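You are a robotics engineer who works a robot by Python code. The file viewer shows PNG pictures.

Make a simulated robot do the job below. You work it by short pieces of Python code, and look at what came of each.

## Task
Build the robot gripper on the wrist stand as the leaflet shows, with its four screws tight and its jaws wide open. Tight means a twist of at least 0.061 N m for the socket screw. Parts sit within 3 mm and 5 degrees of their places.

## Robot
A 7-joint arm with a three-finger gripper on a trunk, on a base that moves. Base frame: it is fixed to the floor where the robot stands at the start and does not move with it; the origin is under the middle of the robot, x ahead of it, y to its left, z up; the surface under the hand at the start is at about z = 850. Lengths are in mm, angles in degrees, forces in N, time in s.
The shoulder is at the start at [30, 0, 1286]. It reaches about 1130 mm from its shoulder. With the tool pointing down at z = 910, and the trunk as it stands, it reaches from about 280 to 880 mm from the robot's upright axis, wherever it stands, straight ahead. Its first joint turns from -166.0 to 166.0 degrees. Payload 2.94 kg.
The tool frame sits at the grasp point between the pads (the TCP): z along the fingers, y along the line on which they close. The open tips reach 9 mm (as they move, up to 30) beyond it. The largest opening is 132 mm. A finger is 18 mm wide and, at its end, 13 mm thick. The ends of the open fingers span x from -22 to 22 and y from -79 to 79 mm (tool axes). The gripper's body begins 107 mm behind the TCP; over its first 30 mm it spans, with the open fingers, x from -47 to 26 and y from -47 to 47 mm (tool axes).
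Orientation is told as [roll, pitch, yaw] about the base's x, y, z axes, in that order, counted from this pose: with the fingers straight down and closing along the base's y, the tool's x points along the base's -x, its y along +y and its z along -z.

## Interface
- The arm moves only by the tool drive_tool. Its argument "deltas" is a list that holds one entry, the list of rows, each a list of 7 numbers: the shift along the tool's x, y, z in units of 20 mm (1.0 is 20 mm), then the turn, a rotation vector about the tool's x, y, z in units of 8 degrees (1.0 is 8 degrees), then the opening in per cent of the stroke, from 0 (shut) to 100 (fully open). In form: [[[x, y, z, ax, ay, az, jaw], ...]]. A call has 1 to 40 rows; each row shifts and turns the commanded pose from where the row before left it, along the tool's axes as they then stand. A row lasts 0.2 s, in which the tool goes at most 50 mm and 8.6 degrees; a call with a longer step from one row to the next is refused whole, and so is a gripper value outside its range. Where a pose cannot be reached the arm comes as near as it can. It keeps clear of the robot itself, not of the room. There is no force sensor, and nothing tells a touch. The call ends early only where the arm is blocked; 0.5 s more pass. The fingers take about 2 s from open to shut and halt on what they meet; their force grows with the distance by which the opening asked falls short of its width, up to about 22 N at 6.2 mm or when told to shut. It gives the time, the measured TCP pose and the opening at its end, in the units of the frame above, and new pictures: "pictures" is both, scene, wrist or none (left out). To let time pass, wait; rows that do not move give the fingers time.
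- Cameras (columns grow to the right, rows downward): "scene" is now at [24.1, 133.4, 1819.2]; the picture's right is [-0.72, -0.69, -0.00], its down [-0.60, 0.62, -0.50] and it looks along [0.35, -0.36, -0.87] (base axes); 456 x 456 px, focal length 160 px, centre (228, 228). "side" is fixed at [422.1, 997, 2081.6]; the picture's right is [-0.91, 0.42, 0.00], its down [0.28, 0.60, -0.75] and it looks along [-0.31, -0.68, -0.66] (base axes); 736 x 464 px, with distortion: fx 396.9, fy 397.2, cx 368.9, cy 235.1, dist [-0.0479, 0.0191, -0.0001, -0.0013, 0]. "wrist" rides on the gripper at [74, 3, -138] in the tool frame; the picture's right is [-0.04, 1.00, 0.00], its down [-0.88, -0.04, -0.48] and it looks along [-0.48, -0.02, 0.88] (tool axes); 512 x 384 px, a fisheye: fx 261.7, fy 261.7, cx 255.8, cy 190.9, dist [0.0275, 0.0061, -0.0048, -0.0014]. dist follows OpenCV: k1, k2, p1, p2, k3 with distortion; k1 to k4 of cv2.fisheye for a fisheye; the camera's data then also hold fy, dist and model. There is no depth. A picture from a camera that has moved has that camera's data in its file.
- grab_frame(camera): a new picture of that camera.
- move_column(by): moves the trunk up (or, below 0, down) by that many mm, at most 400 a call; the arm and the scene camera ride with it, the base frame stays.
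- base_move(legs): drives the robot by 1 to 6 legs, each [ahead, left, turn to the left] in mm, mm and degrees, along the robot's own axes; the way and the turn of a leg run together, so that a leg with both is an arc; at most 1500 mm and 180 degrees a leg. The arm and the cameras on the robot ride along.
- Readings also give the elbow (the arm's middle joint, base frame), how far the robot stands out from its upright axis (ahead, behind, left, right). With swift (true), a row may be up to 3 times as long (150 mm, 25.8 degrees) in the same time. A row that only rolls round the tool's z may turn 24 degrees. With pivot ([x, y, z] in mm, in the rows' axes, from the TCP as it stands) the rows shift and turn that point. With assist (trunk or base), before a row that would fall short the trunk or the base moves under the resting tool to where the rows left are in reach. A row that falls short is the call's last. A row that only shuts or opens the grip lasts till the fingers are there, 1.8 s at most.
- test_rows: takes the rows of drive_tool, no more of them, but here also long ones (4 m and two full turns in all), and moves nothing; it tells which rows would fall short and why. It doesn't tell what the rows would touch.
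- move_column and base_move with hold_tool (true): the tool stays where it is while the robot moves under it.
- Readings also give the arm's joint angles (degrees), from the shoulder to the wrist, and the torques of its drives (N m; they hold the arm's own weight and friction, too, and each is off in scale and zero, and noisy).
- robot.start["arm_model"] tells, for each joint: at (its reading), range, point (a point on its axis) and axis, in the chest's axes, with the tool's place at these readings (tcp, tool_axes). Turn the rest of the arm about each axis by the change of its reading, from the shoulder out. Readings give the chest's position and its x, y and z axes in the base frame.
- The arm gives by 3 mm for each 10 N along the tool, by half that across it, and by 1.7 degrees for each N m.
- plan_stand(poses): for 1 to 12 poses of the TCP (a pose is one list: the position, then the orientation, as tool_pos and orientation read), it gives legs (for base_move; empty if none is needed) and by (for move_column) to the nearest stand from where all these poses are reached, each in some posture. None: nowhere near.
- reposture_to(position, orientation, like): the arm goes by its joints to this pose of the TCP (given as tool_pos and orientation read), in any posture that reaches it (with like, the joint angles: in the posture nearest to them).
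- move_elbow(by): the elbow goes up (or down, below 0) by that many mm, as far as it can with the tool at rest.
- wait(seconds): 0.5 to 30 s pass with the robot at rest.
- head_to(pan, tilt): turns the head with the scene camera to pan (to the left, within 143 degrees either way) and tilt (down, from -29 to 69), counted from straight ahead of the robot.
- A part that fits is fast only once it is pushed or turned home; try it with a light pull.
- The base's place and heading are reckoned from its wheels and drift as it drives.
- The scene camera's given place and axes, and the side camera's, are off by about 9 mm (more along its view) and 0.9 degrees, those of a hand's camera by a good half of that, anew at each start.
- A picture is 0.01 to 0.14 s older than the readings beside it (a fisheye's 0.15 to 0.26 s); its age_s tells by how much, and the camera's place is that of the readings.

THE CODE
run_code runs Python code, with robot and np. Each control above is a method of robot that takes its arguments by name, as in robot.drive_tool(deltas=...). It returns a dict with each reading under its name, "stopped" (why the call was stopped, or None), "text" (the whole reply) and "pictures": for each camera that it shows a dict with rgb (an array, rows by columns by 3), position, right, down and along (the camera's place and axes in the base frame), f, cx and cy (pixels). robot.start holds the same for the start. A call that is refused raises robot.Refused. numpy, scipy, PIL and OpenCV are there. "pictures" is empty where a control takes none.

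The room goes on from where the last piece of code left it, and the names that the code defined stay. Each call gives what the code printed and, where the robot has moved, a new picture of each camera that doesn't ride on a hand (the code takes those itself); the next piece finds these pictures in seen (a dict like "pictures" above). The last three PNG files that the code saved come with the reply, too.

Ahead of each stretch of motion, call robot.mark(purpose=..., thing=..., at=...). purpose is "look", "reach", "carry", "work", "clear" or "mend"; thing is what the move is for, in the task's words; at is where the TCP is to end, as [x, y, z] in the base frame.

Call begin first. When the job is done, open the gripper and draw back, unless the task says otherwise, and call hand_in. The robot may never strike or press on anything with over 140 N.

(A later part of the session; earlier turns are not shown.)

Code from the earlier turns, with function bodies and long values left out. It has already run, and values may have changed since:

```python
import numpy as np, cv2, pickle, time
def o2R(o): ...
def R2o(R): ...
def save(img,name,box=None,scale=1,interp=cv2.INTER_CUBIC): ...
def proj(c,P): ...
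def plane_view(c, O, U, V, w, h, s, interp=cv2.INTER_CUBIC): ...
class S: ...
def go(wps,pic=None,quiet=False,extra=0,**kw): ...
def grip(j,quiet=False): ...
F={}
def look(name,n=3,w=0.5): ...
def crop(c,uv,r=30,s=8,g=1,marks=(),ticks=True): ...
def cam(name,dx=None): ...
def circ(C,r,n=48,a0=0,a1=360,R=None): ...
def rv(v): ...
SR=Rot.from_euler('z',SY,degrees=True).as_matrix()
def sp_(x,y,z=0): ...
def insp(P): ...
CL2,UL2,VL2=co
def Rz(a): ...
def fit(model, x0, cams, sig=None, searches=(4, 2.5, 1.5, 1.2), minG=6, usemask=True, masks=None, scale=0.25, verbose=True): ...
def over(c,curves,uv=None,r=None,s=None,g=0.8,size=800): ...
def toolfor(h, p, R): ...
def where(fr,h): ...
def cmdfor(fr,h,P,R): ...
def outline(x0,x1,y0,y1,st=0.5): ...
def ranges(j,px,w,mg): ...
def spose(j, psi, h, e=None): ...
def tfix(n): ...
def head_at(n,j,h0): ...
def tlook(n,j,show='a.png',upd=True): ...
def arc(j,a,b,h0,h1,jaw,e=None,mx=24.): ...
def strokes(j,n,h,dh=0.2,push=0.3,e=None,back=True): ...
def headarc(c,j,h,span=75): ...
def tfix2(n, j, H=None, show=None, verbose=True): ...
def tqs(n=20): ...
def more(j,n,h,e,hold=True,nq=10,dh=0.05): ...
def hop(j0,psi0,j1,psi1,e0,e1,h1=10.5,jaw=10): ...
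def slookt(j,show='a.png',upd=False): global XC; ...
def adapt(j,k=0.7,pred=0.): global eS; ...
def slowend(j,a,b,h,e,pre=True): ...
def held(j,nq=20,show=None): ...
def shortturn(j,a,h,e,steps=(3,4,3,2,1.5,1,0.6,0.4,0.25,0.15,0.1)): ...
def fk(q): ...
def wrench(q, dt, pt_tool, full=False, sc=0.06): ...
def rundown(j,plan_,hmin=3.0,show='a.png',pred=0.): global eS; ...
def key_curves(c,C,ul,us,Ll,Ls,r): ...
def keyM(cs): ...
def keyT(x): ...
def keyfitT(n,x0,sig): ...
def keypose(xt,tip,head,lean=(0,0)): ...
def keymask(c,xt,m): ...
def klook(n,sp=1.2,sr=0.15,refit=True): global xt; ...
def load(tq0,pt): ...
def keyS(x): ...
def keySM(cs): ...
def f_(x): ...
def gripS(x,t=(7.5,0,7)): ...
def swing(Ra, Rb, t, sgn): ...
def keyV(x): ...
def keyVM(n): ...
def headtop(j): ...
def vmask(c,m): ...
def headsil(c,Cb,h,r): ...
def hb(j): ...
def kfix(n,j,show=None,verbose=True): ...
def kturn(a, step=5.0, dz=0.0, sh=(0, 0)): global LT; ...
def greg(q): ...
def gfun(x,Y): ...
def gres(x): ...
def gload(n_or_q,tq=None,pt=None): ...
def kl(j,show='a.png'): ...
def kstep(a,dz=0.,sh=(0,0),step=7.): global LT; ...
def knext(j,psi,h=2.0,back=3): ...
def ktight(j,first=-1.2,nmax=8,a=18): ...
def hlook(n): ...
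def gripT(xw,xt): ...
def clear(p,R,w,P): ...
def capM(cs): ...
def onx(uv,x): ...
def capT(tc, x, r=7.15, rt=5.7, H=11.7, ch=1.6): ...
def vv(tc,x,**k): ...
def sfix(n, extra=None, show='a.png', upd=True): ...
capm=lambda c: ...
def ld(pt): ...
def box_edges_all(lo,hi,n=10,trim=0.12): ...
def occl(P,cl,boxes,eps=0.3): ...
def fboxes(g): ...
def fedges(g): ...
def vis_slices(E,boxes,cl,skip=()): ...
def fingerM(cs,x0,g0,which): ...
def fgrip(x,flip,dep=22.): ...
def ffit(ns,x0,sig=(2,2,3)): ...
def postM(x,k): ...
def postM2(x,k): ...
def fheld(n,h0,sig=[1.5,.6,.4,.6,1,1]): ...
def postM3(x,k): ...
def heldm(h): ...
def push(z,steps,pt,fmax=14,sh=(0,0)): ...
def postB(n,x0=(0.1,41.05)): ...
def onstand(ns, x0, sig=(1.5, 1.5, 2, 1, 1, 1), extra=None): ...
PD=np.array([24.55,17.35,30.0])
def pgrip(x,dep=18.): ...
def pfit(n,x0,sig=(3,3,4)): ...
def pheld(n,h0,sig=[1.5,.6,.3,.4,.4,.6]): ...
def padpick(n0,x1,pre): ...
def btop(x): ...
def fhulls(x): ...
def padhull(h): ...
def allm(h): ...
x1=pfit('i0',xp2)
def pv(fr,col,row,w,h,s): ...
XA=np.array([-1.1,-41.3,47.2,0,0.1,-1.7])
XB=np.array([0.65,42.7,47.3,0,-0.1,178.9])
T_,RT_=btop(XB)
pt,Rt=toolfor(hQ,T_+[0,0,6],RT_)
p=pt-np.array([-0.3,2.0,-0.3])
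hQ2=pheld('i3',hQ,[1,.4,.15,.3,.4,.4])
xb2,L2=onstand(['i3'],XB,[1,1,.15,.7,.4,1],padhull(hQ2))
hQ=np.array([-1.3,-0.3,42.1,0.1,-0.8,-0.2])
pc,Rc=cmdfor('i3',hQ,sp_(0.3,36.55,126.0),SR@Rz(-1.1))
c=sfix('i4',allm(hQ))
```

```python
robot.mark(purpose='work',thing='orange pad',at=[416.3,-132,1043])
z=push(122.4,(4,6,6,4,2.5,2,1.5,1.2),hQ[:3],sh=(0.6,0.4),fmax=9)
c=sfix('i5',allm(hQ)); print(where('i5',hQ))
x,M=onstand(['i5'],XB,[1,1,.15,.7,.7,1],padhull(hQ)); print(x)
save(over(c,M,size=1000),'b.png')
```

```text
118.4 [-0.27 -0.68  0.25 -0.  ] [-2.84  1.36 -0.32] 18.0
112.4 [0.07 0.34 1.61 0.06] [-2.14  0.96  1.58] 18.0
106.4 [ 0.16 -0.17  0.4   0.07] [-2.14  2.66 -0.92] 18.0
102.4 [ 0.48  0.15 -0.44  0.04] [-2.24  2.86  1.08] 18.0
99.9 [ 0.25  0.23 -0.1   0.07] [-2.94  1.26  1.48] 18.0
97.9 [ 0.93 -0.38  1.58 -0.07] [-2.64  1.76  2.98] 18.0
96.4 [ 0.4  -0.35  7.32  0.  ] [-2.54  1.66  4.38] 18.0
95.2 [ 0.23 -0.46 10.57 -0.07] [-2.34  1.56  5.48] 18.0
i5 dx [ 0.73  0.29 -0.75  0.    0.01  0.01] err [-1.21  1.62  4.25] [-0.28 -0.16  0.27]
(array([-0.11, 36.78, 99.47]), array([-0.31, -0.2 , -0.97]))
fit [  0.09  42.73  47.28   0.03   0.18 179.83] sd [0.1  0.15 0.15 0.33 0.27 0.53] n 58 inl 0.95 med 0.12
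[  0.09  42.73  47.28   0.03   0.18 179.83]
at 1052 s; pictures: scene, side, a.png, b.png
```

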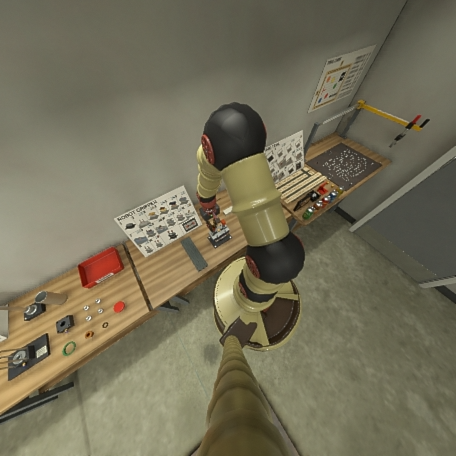

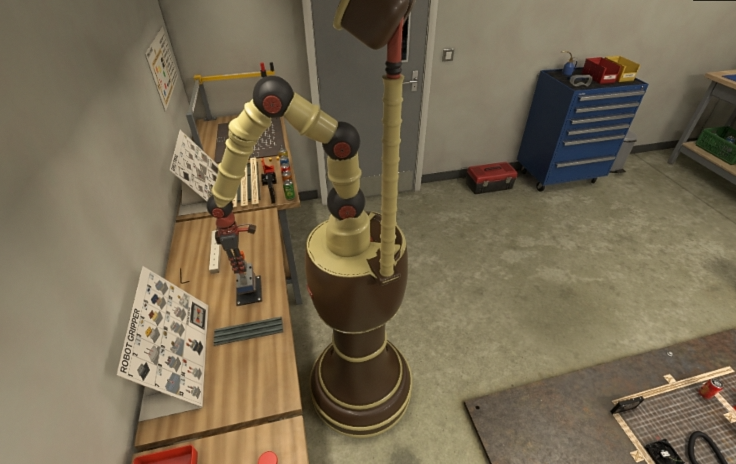

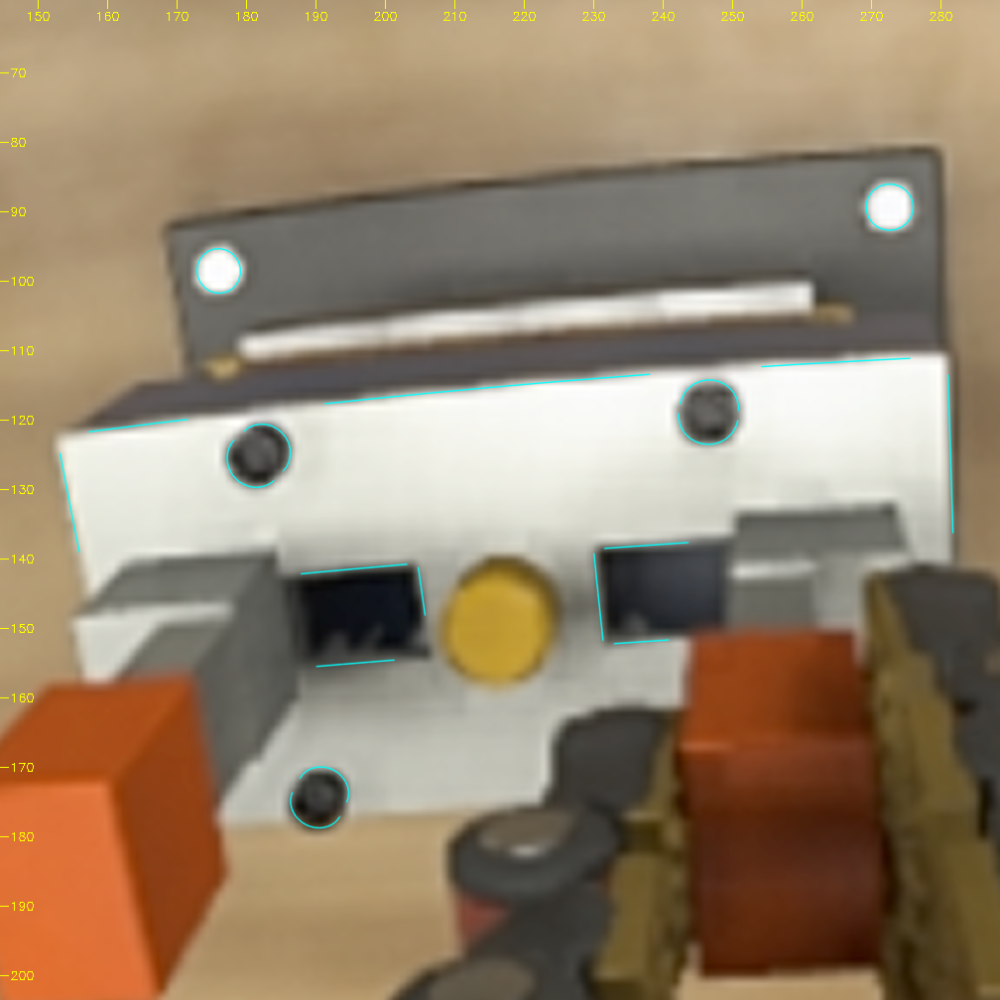

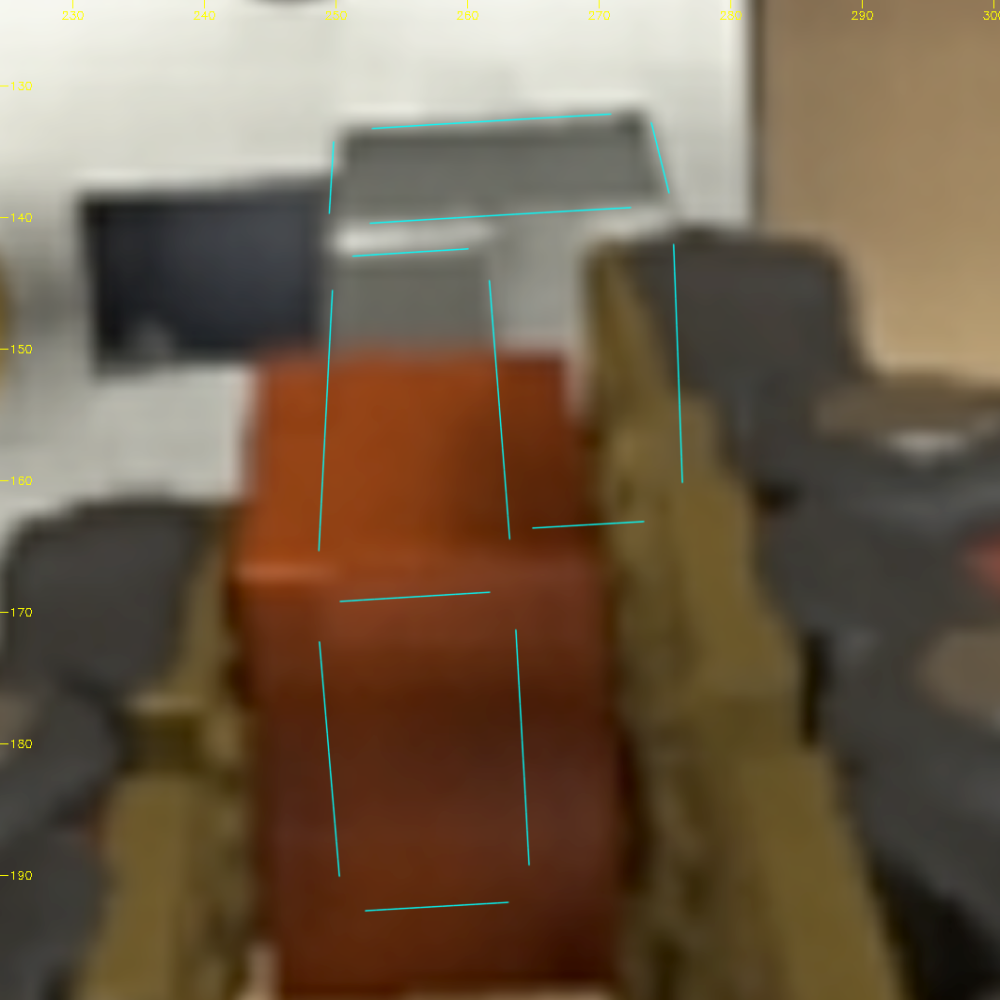

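```python
robot.mark(purpose='clear',thing='orange pad',at=[416.3,-132,1100])
go([(S.p+np.array([0,0,3.0]),None,None)],v=1.6,acc=1.6,quiet=True)
print(ld(hQ[:3]))
grip(23)
print(S.w, S.mp)
c=sfix('i6',allm(hQ))
save(crop(c,(130,100,330,300)) if False else over(c,[circ(sp_(0,0,100),70,24)],size=1000),'b.png')
```

```text
[1.23 1.63 2.86 0.05]
t 1053.5 pos [415.5, -131.8, 1042.6] ori [-0.3, 0.7, -13.0] w 30.5 err [-3.1  1.1  0.7] [-0.36 -0.04 -0.12] 
  q [18.8, 1.2, 38.7, 112.8, -0.5, 27.8, -5.3] tq [-0.06, -19.55, -17.48, -9.0, 0.01, -0.07, -0.04] chest z 1290.8
30.5 [ 415.5 -131.8 1042.6]
i6 dx [ 0.02  0.05  0.17  0.06  0.05 -0.06] err [-2.35  1.36 -0.23] [-0.22 -0.03 -0.17]
at 1054 s; pictures: scene, side, a.png, b.png
```

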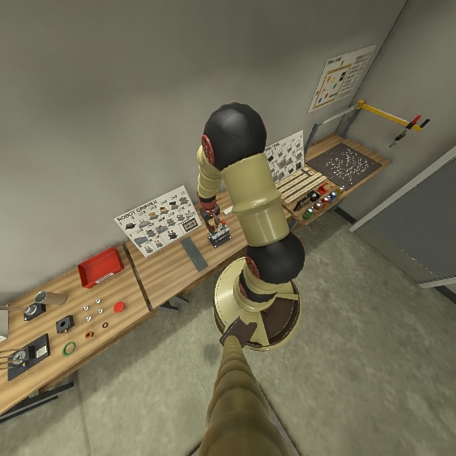

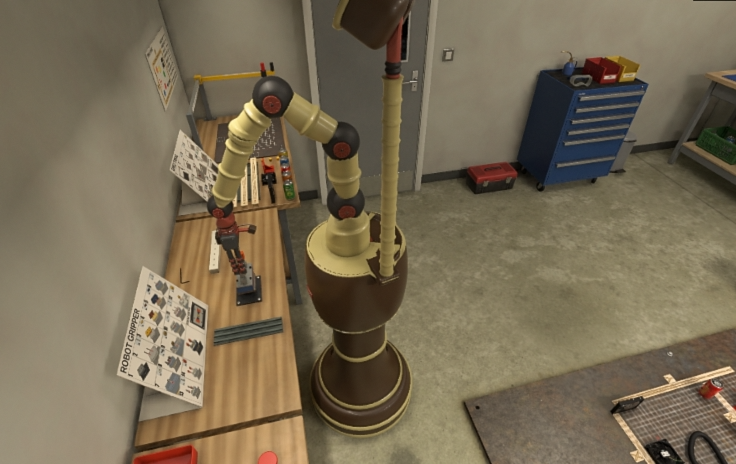

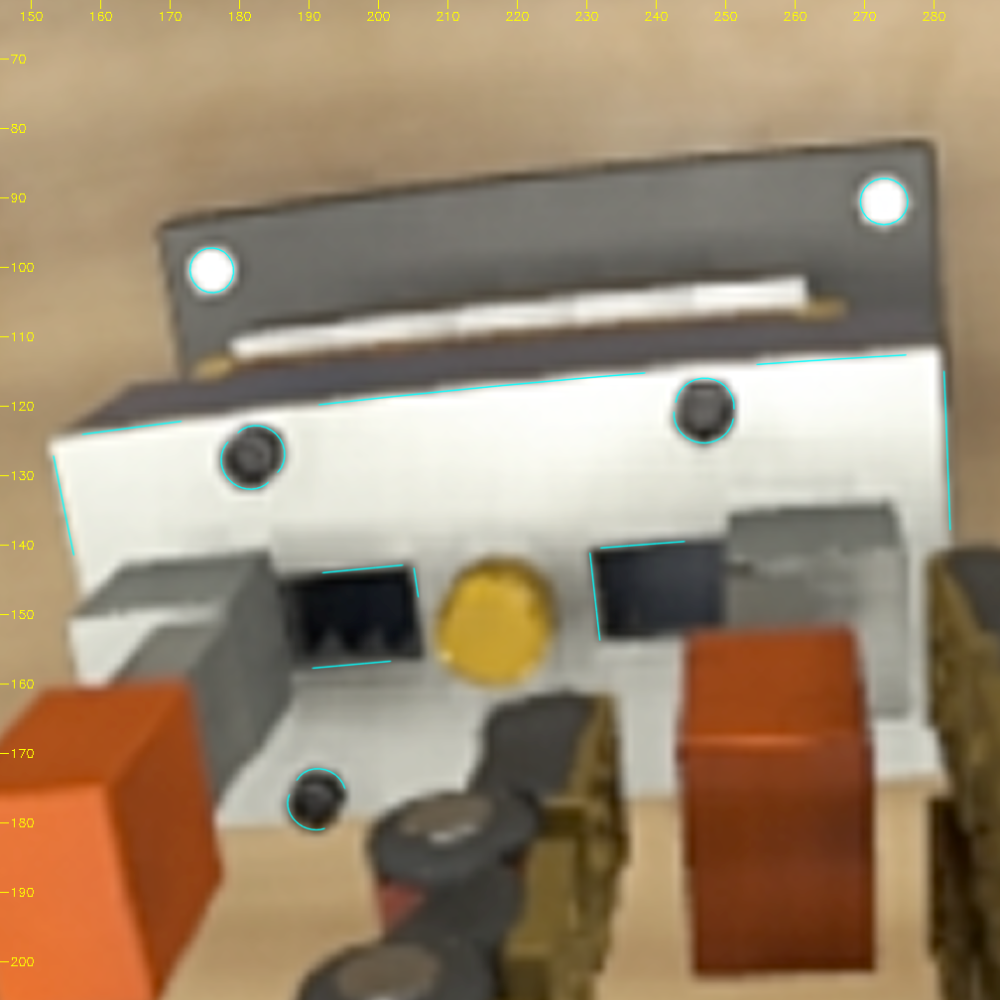

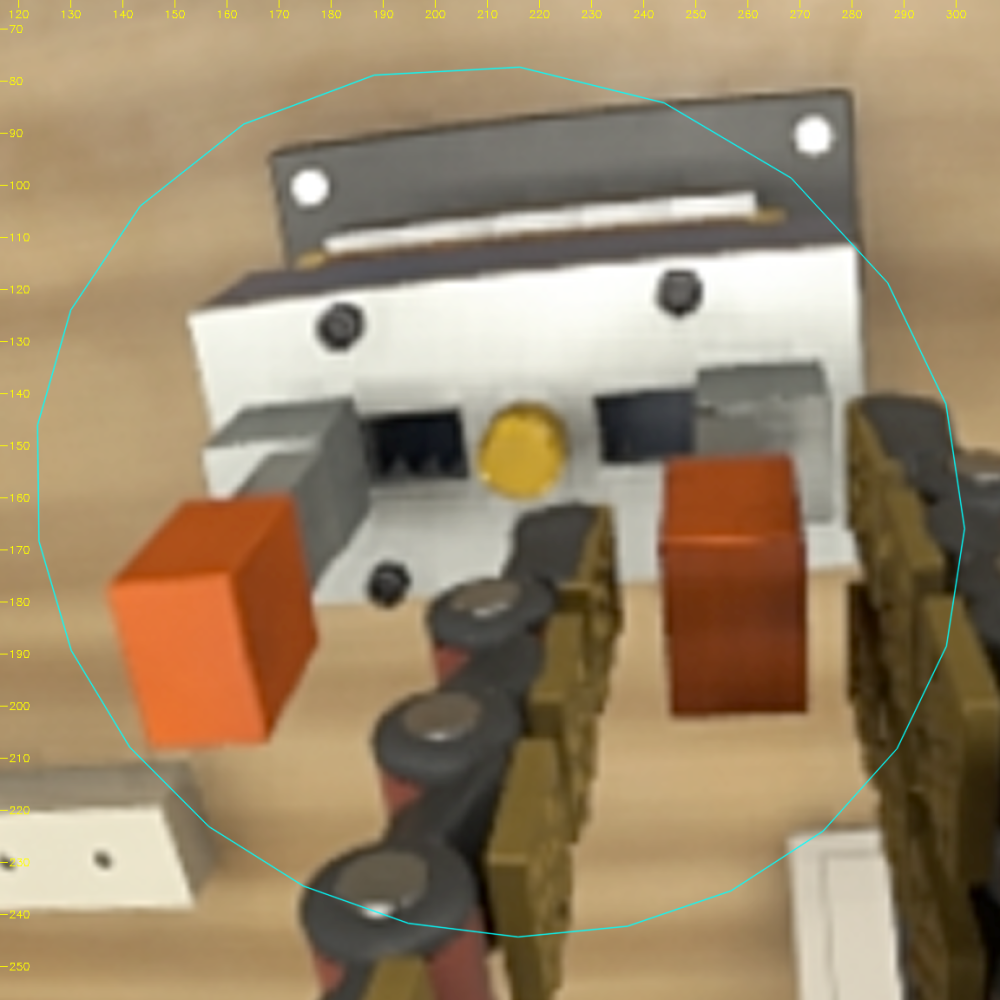

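```python
p1=S.p+np.array([0,0,50.]); p2=sp_(-45,5,250)
print(p1,p2)
robot.mark(purpose='clear',thing='orange pad',at=[float(v) for v in p2])
go([(p1,None,23),(p2,None,100)])
c=sfix('z1')
for nm,X in (('A',XA),('B',XB)):
    x,M=onstand(['z1'],X,[1,1,.5,.7,.7,1]); print(nm,x)
save(over(c,[circ(sp_(0,0,90),85,24)[:2]*1, circ(sp_(0,0,90),85,24)[6:8],circ(sp_(0,0,90),85,24)[12:14],circ(sp_(0,0,90),85,24)[18:20]],size=1000),'b.png')
```

```text
[ 418.64 -132.86 1091.92] [ 367.87 -154.12 1151.59]
t 1055.7 pos [364.5, -151.8, 1152.5] ori [0.2, 0.5, -12.7] w 115.3 err [-3.4  2.3  0.9] [ 0.09 -0.35  0.17] 
  q [24.7, -12.0, 31.4, 119.9, 0.2, 41.1, -12.0] tq [0.61, -13.68, -16.71, -11.45, 0.05, 0.07, -0.03] chest z 1292.1
z1 dx [-0.12  0.41  0.39 -0.06  0.01 -0.02] err [ 0.36  1.2  -1.02] [-0.15 -0.12  0.05]
fit [ -1.02 -42.17  47.33  -1.66   1.2   -0.62] sd [0.13 0.15 0.49 0.17 0.28 0.66] n 43 inl 0.88 med 0.13
A [ -1.02 -42.17  47.33  -1.66   1.2   -0.62]
numpy/_core/fromnumeric.py:3860: RuntimeWarning: Mean of empty slice.
  return _methods._mean(a, axis=axis, dtype=dtype,
numpy/_core/_methods.py:144: RuntimeWarning: invalid value encountered in scalar divide
  ret = ret.dtype.type(ret / rcount)
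fit [  0.65  42.7   47.3    0.    -0.1  178.9 ] sd [1.  1.  0.5 0.7 0.7 1. ] n 0 inl nan med nan
B [  0.65  42.7   47.3    0.    -0.1  178.9 ]
at 1056 s; pictures: scene, side, a.png, b.png
```

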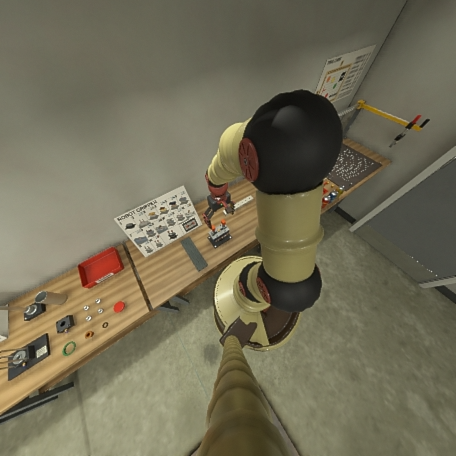

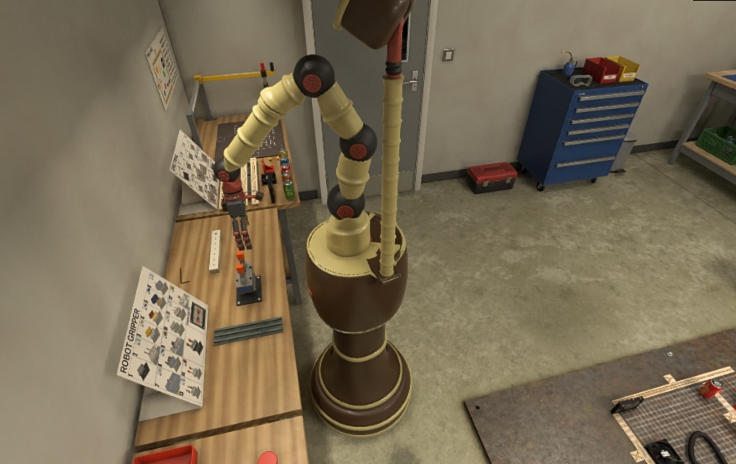

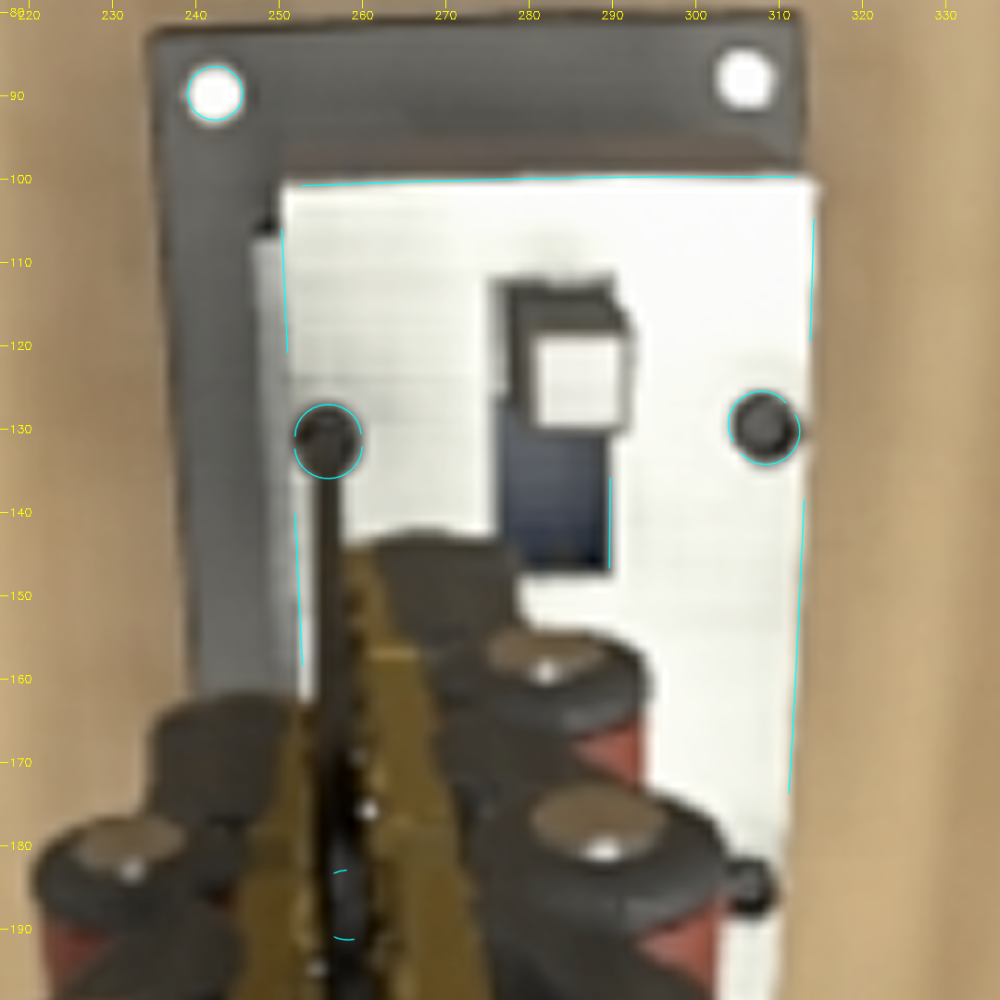

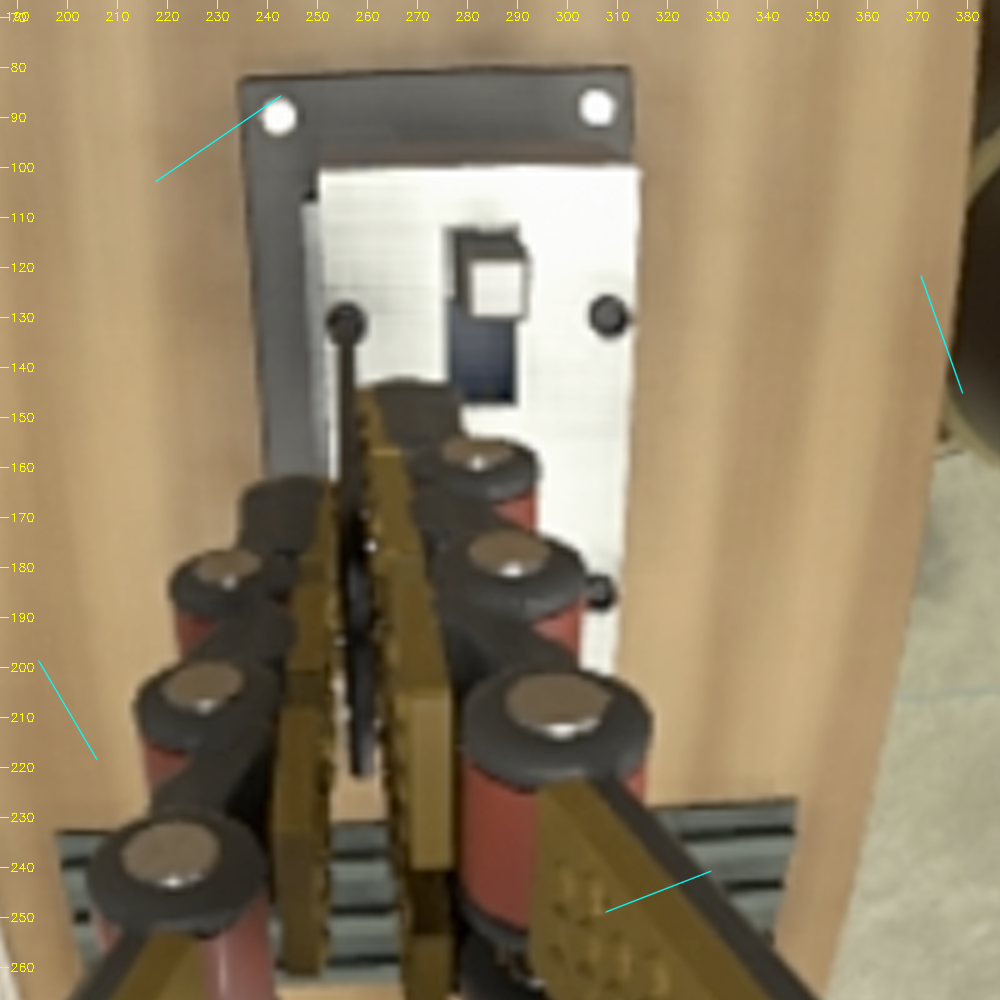

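```python
assert 'fin_1' not in F
c=sfix('fin_1')
for nm,X in (('A',XA),('B',XB)):
    x,M=onstand(['fin_1'],X,[1,1,.3,.7,.7,1]); print(nm,x)
from PIL import Image
im=Image.fromarray(np.asarray(c['rgb']).astype(np.uint8))
im.resize((1280,960),Image.BICUBIC).save('b.png')
uv=proj(c,np.array([sp_(0,0,70)]))[0]; print(uv)
im.crop((int(uv[0]-70),int(uv[1]-65),int(uv[0]+70),int(uv[1]+75))).resize((1120,1120),Image.BICUBIC).save('c.png')
```

```text
fin_1 dx [ 1.03 -0.26 -0.09  0.02 -0.04 -0.04] err [-2.39  1.91 -0.05] [ 0.15 -0.25  0.02]
fit [ -0.58 -41.36  47.23  -2.62  -1.59  -2.87] sd [0.14 0.09 0.3  0.09 0.1  0.33] n 127 inl 0.76 med 0.15
A [ -0.58 -41.36  47.23  -2.62  -1.59  -2.87]
fit [  0.23  42.94  47.25   2.43  -1.39 180.17] sd [0.14 0.09 0.3  0.1  0.11 0.36] n 134 inl 0.71 med 0.24
B [  0.23  42.94  47.25   2.43  -1.39 180.17]
[252.71 158.11]
at 1056 s; pictures: scene, side, a.png, b.png, c.png
```

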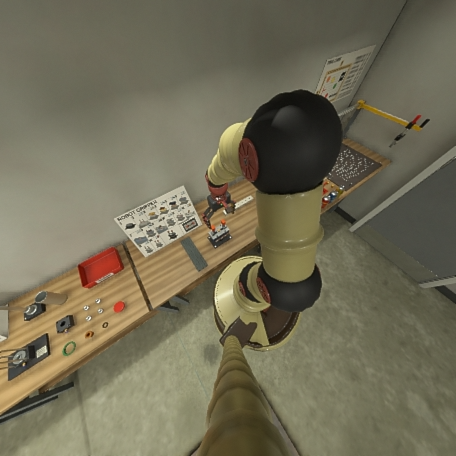

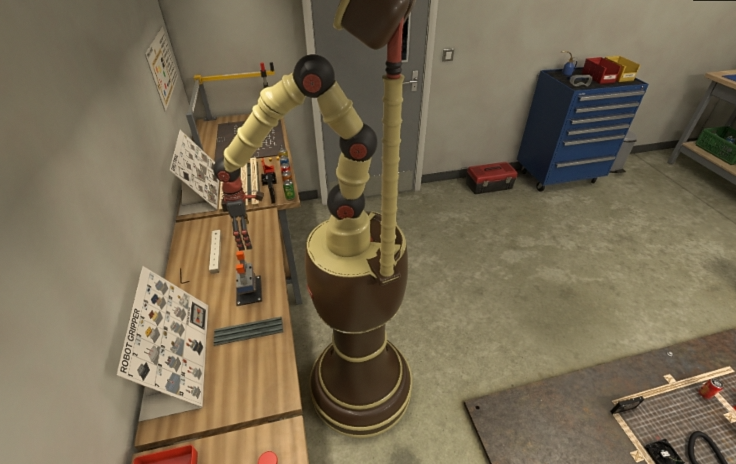

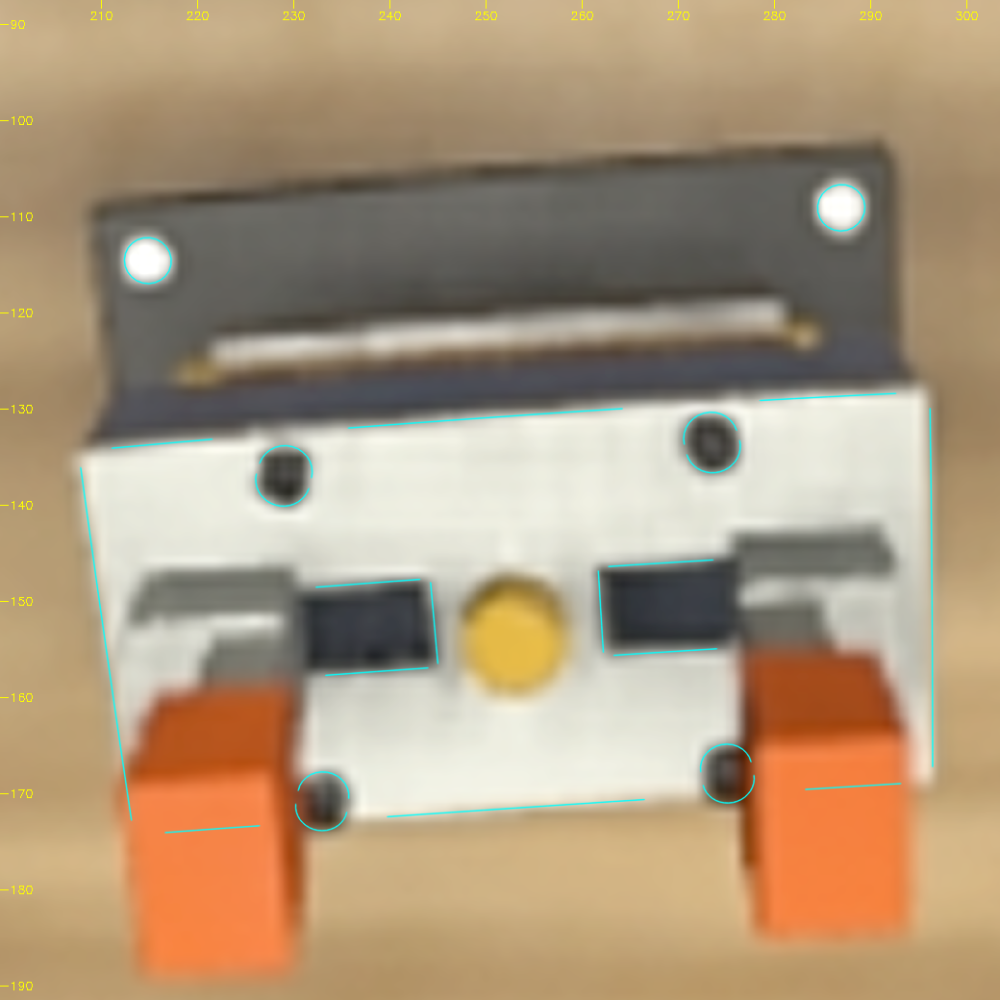

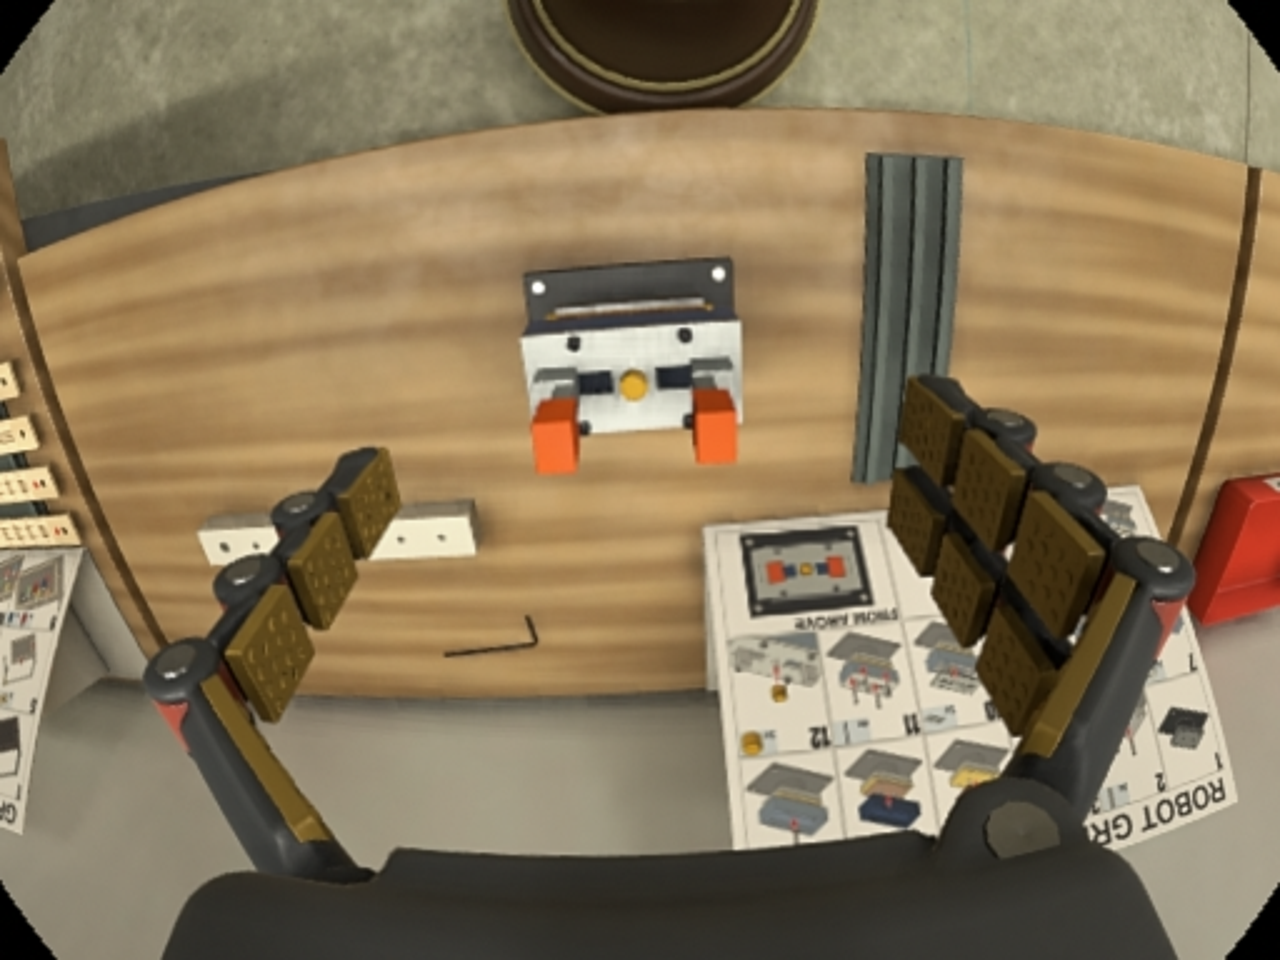

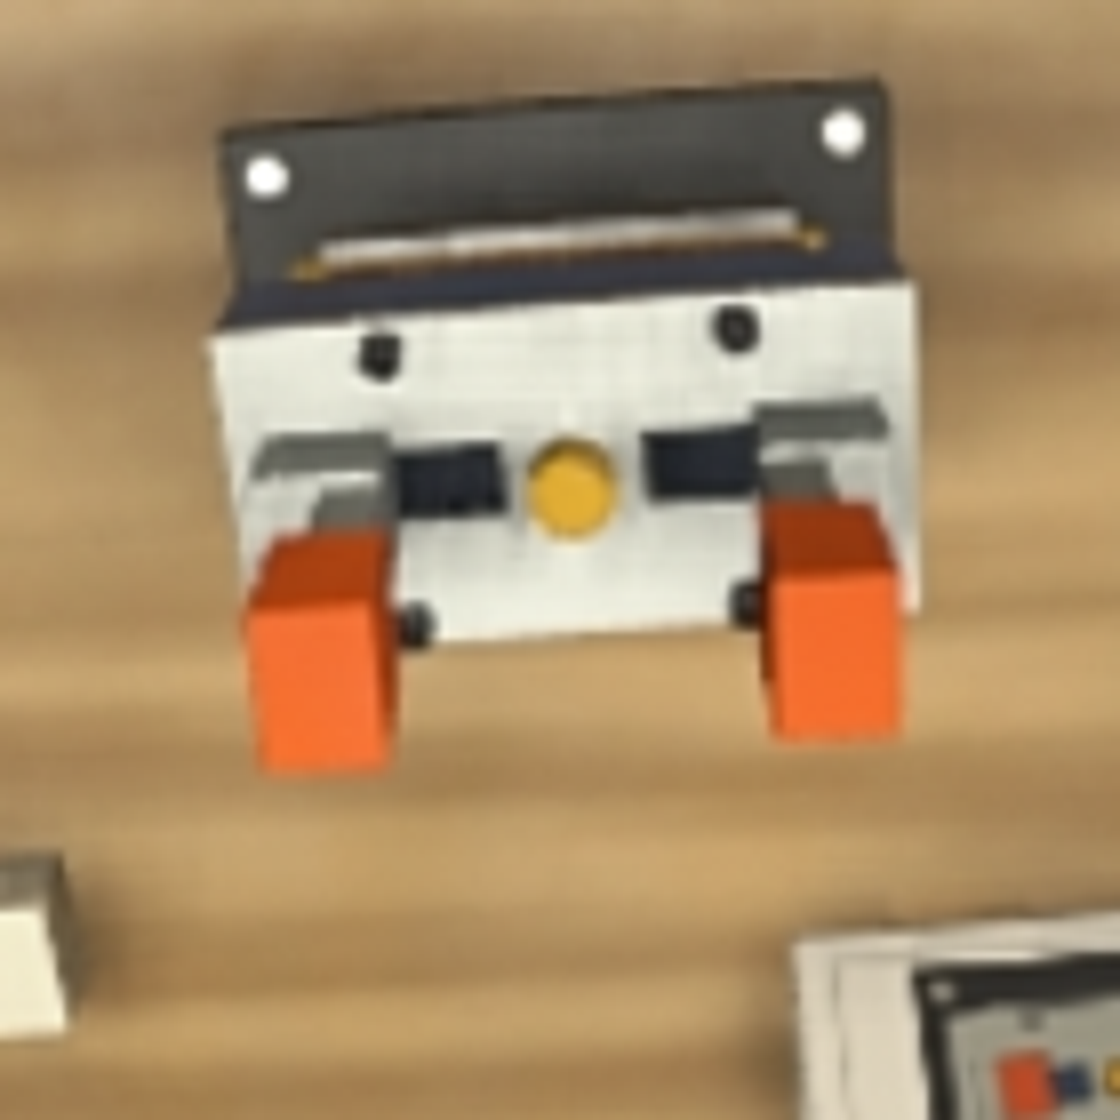

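```python
print(PD)
c=cam('fin_1')
def boxE(x):
    p=sp_(x[0],x[1],x[2]); R=SR@rv([x[3],x[4],0])@Rz(x[5])
    a,b,h=PD[0]/2,PD[1]/2,PD[2]
    return p,R,a,b,h
def padedges(x):
    p,R,a,b,h=boxE(x); cl=(c['position']-p)@R
    E=[]; seg=lambda u,v:np.linspace(u,v,12)[1:-1]
    top=[(-a,-b,h),(a,-b,h),(a,b,h),(-a,b,h)]
    for i in range(4): E.append(seg(top[i],top[(i+1)%4]))
    E.append(seg((-a,-b,0),(-a,b,0)))
    E.append(seg((-a,-b,0),(-a,-b,h))); E.append(seg((-a,b,0),(-a,b,h)))
    return [e@R.T+p for e in E]
res=[];L=[]
for x0 in ([-1,-35.3,99.3,0,0,-1.5],[0,36.7,99.3,0,0,-1]):
    x=fit(lambda x,k:padedges(x),np.array(x0,float),[c],sig=[1,1,3,.6,.6,2],usemask=False,searches=(3,2,1.5,1.2),minG=5)
    res.append(x); L+=padedges(x)
def ph(cc):
    out=[]
    for x in res:
        p,R,a,b,h=boxE(x); out.append(np.array([[i*(a+1),j*(b+1),d] for i in(-1,1) for j in(-1,1) for d in(-2,h+1)])@R.T+p)
    return out
# hide the finger edges that lie under the pads
for nm,X in (('A',XA),('B',XB)):
    x,M=onstand(['fin_1'],X,[1,1,.3,.5,.5,1],ph); print(nm,x)
save(over(c,L,size=1000),'b.png')
```

```text
[24.55 17.35 30.  ]
fit [ -0.99 -34.96  99.6    0.19  -0.8   -2.04] sd [0.37 0.26 0.87 0.4  0.28 0.5 ] n 60 inl 1.00 med 0.07
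fit [-0.31 36.91 99.35 -0.06 -0.59  0.09] sd [0.38 0.2  0.86 0.35 0.28 0.49] n 66 inl 0.92 med 0.08
fit [ -0.74 -41.28  47.25   0.13   0.25  -3.31] sd [0.15 0.16 0.3  0.41 0.32 0.59] n 60 inl 0.87 med 0.16
A [ -0.74 -41.28  47.25   0.13   0.25  -3.31]
fit [  0.29  42.84  47.29  -0.16   0.62 180.78] sd [0.17 0.17 0.3  0.42 0.36 0.65] n 59 inl 0.85 med 0.17
B [  0.29  42.84  47.29  -0.16   0.62 180.78]
at 1056 s; pictures: b.png
```

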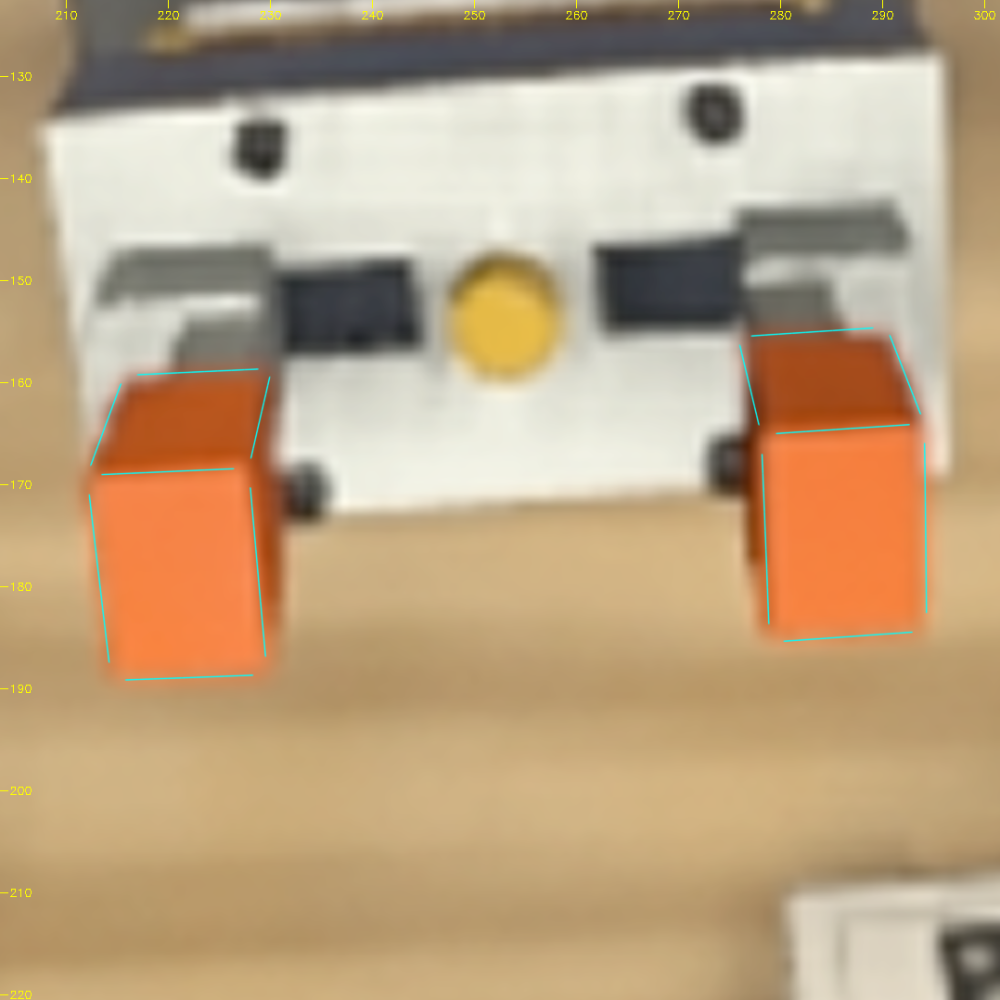

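Request:
hand_in()

```text
Handed in.
```

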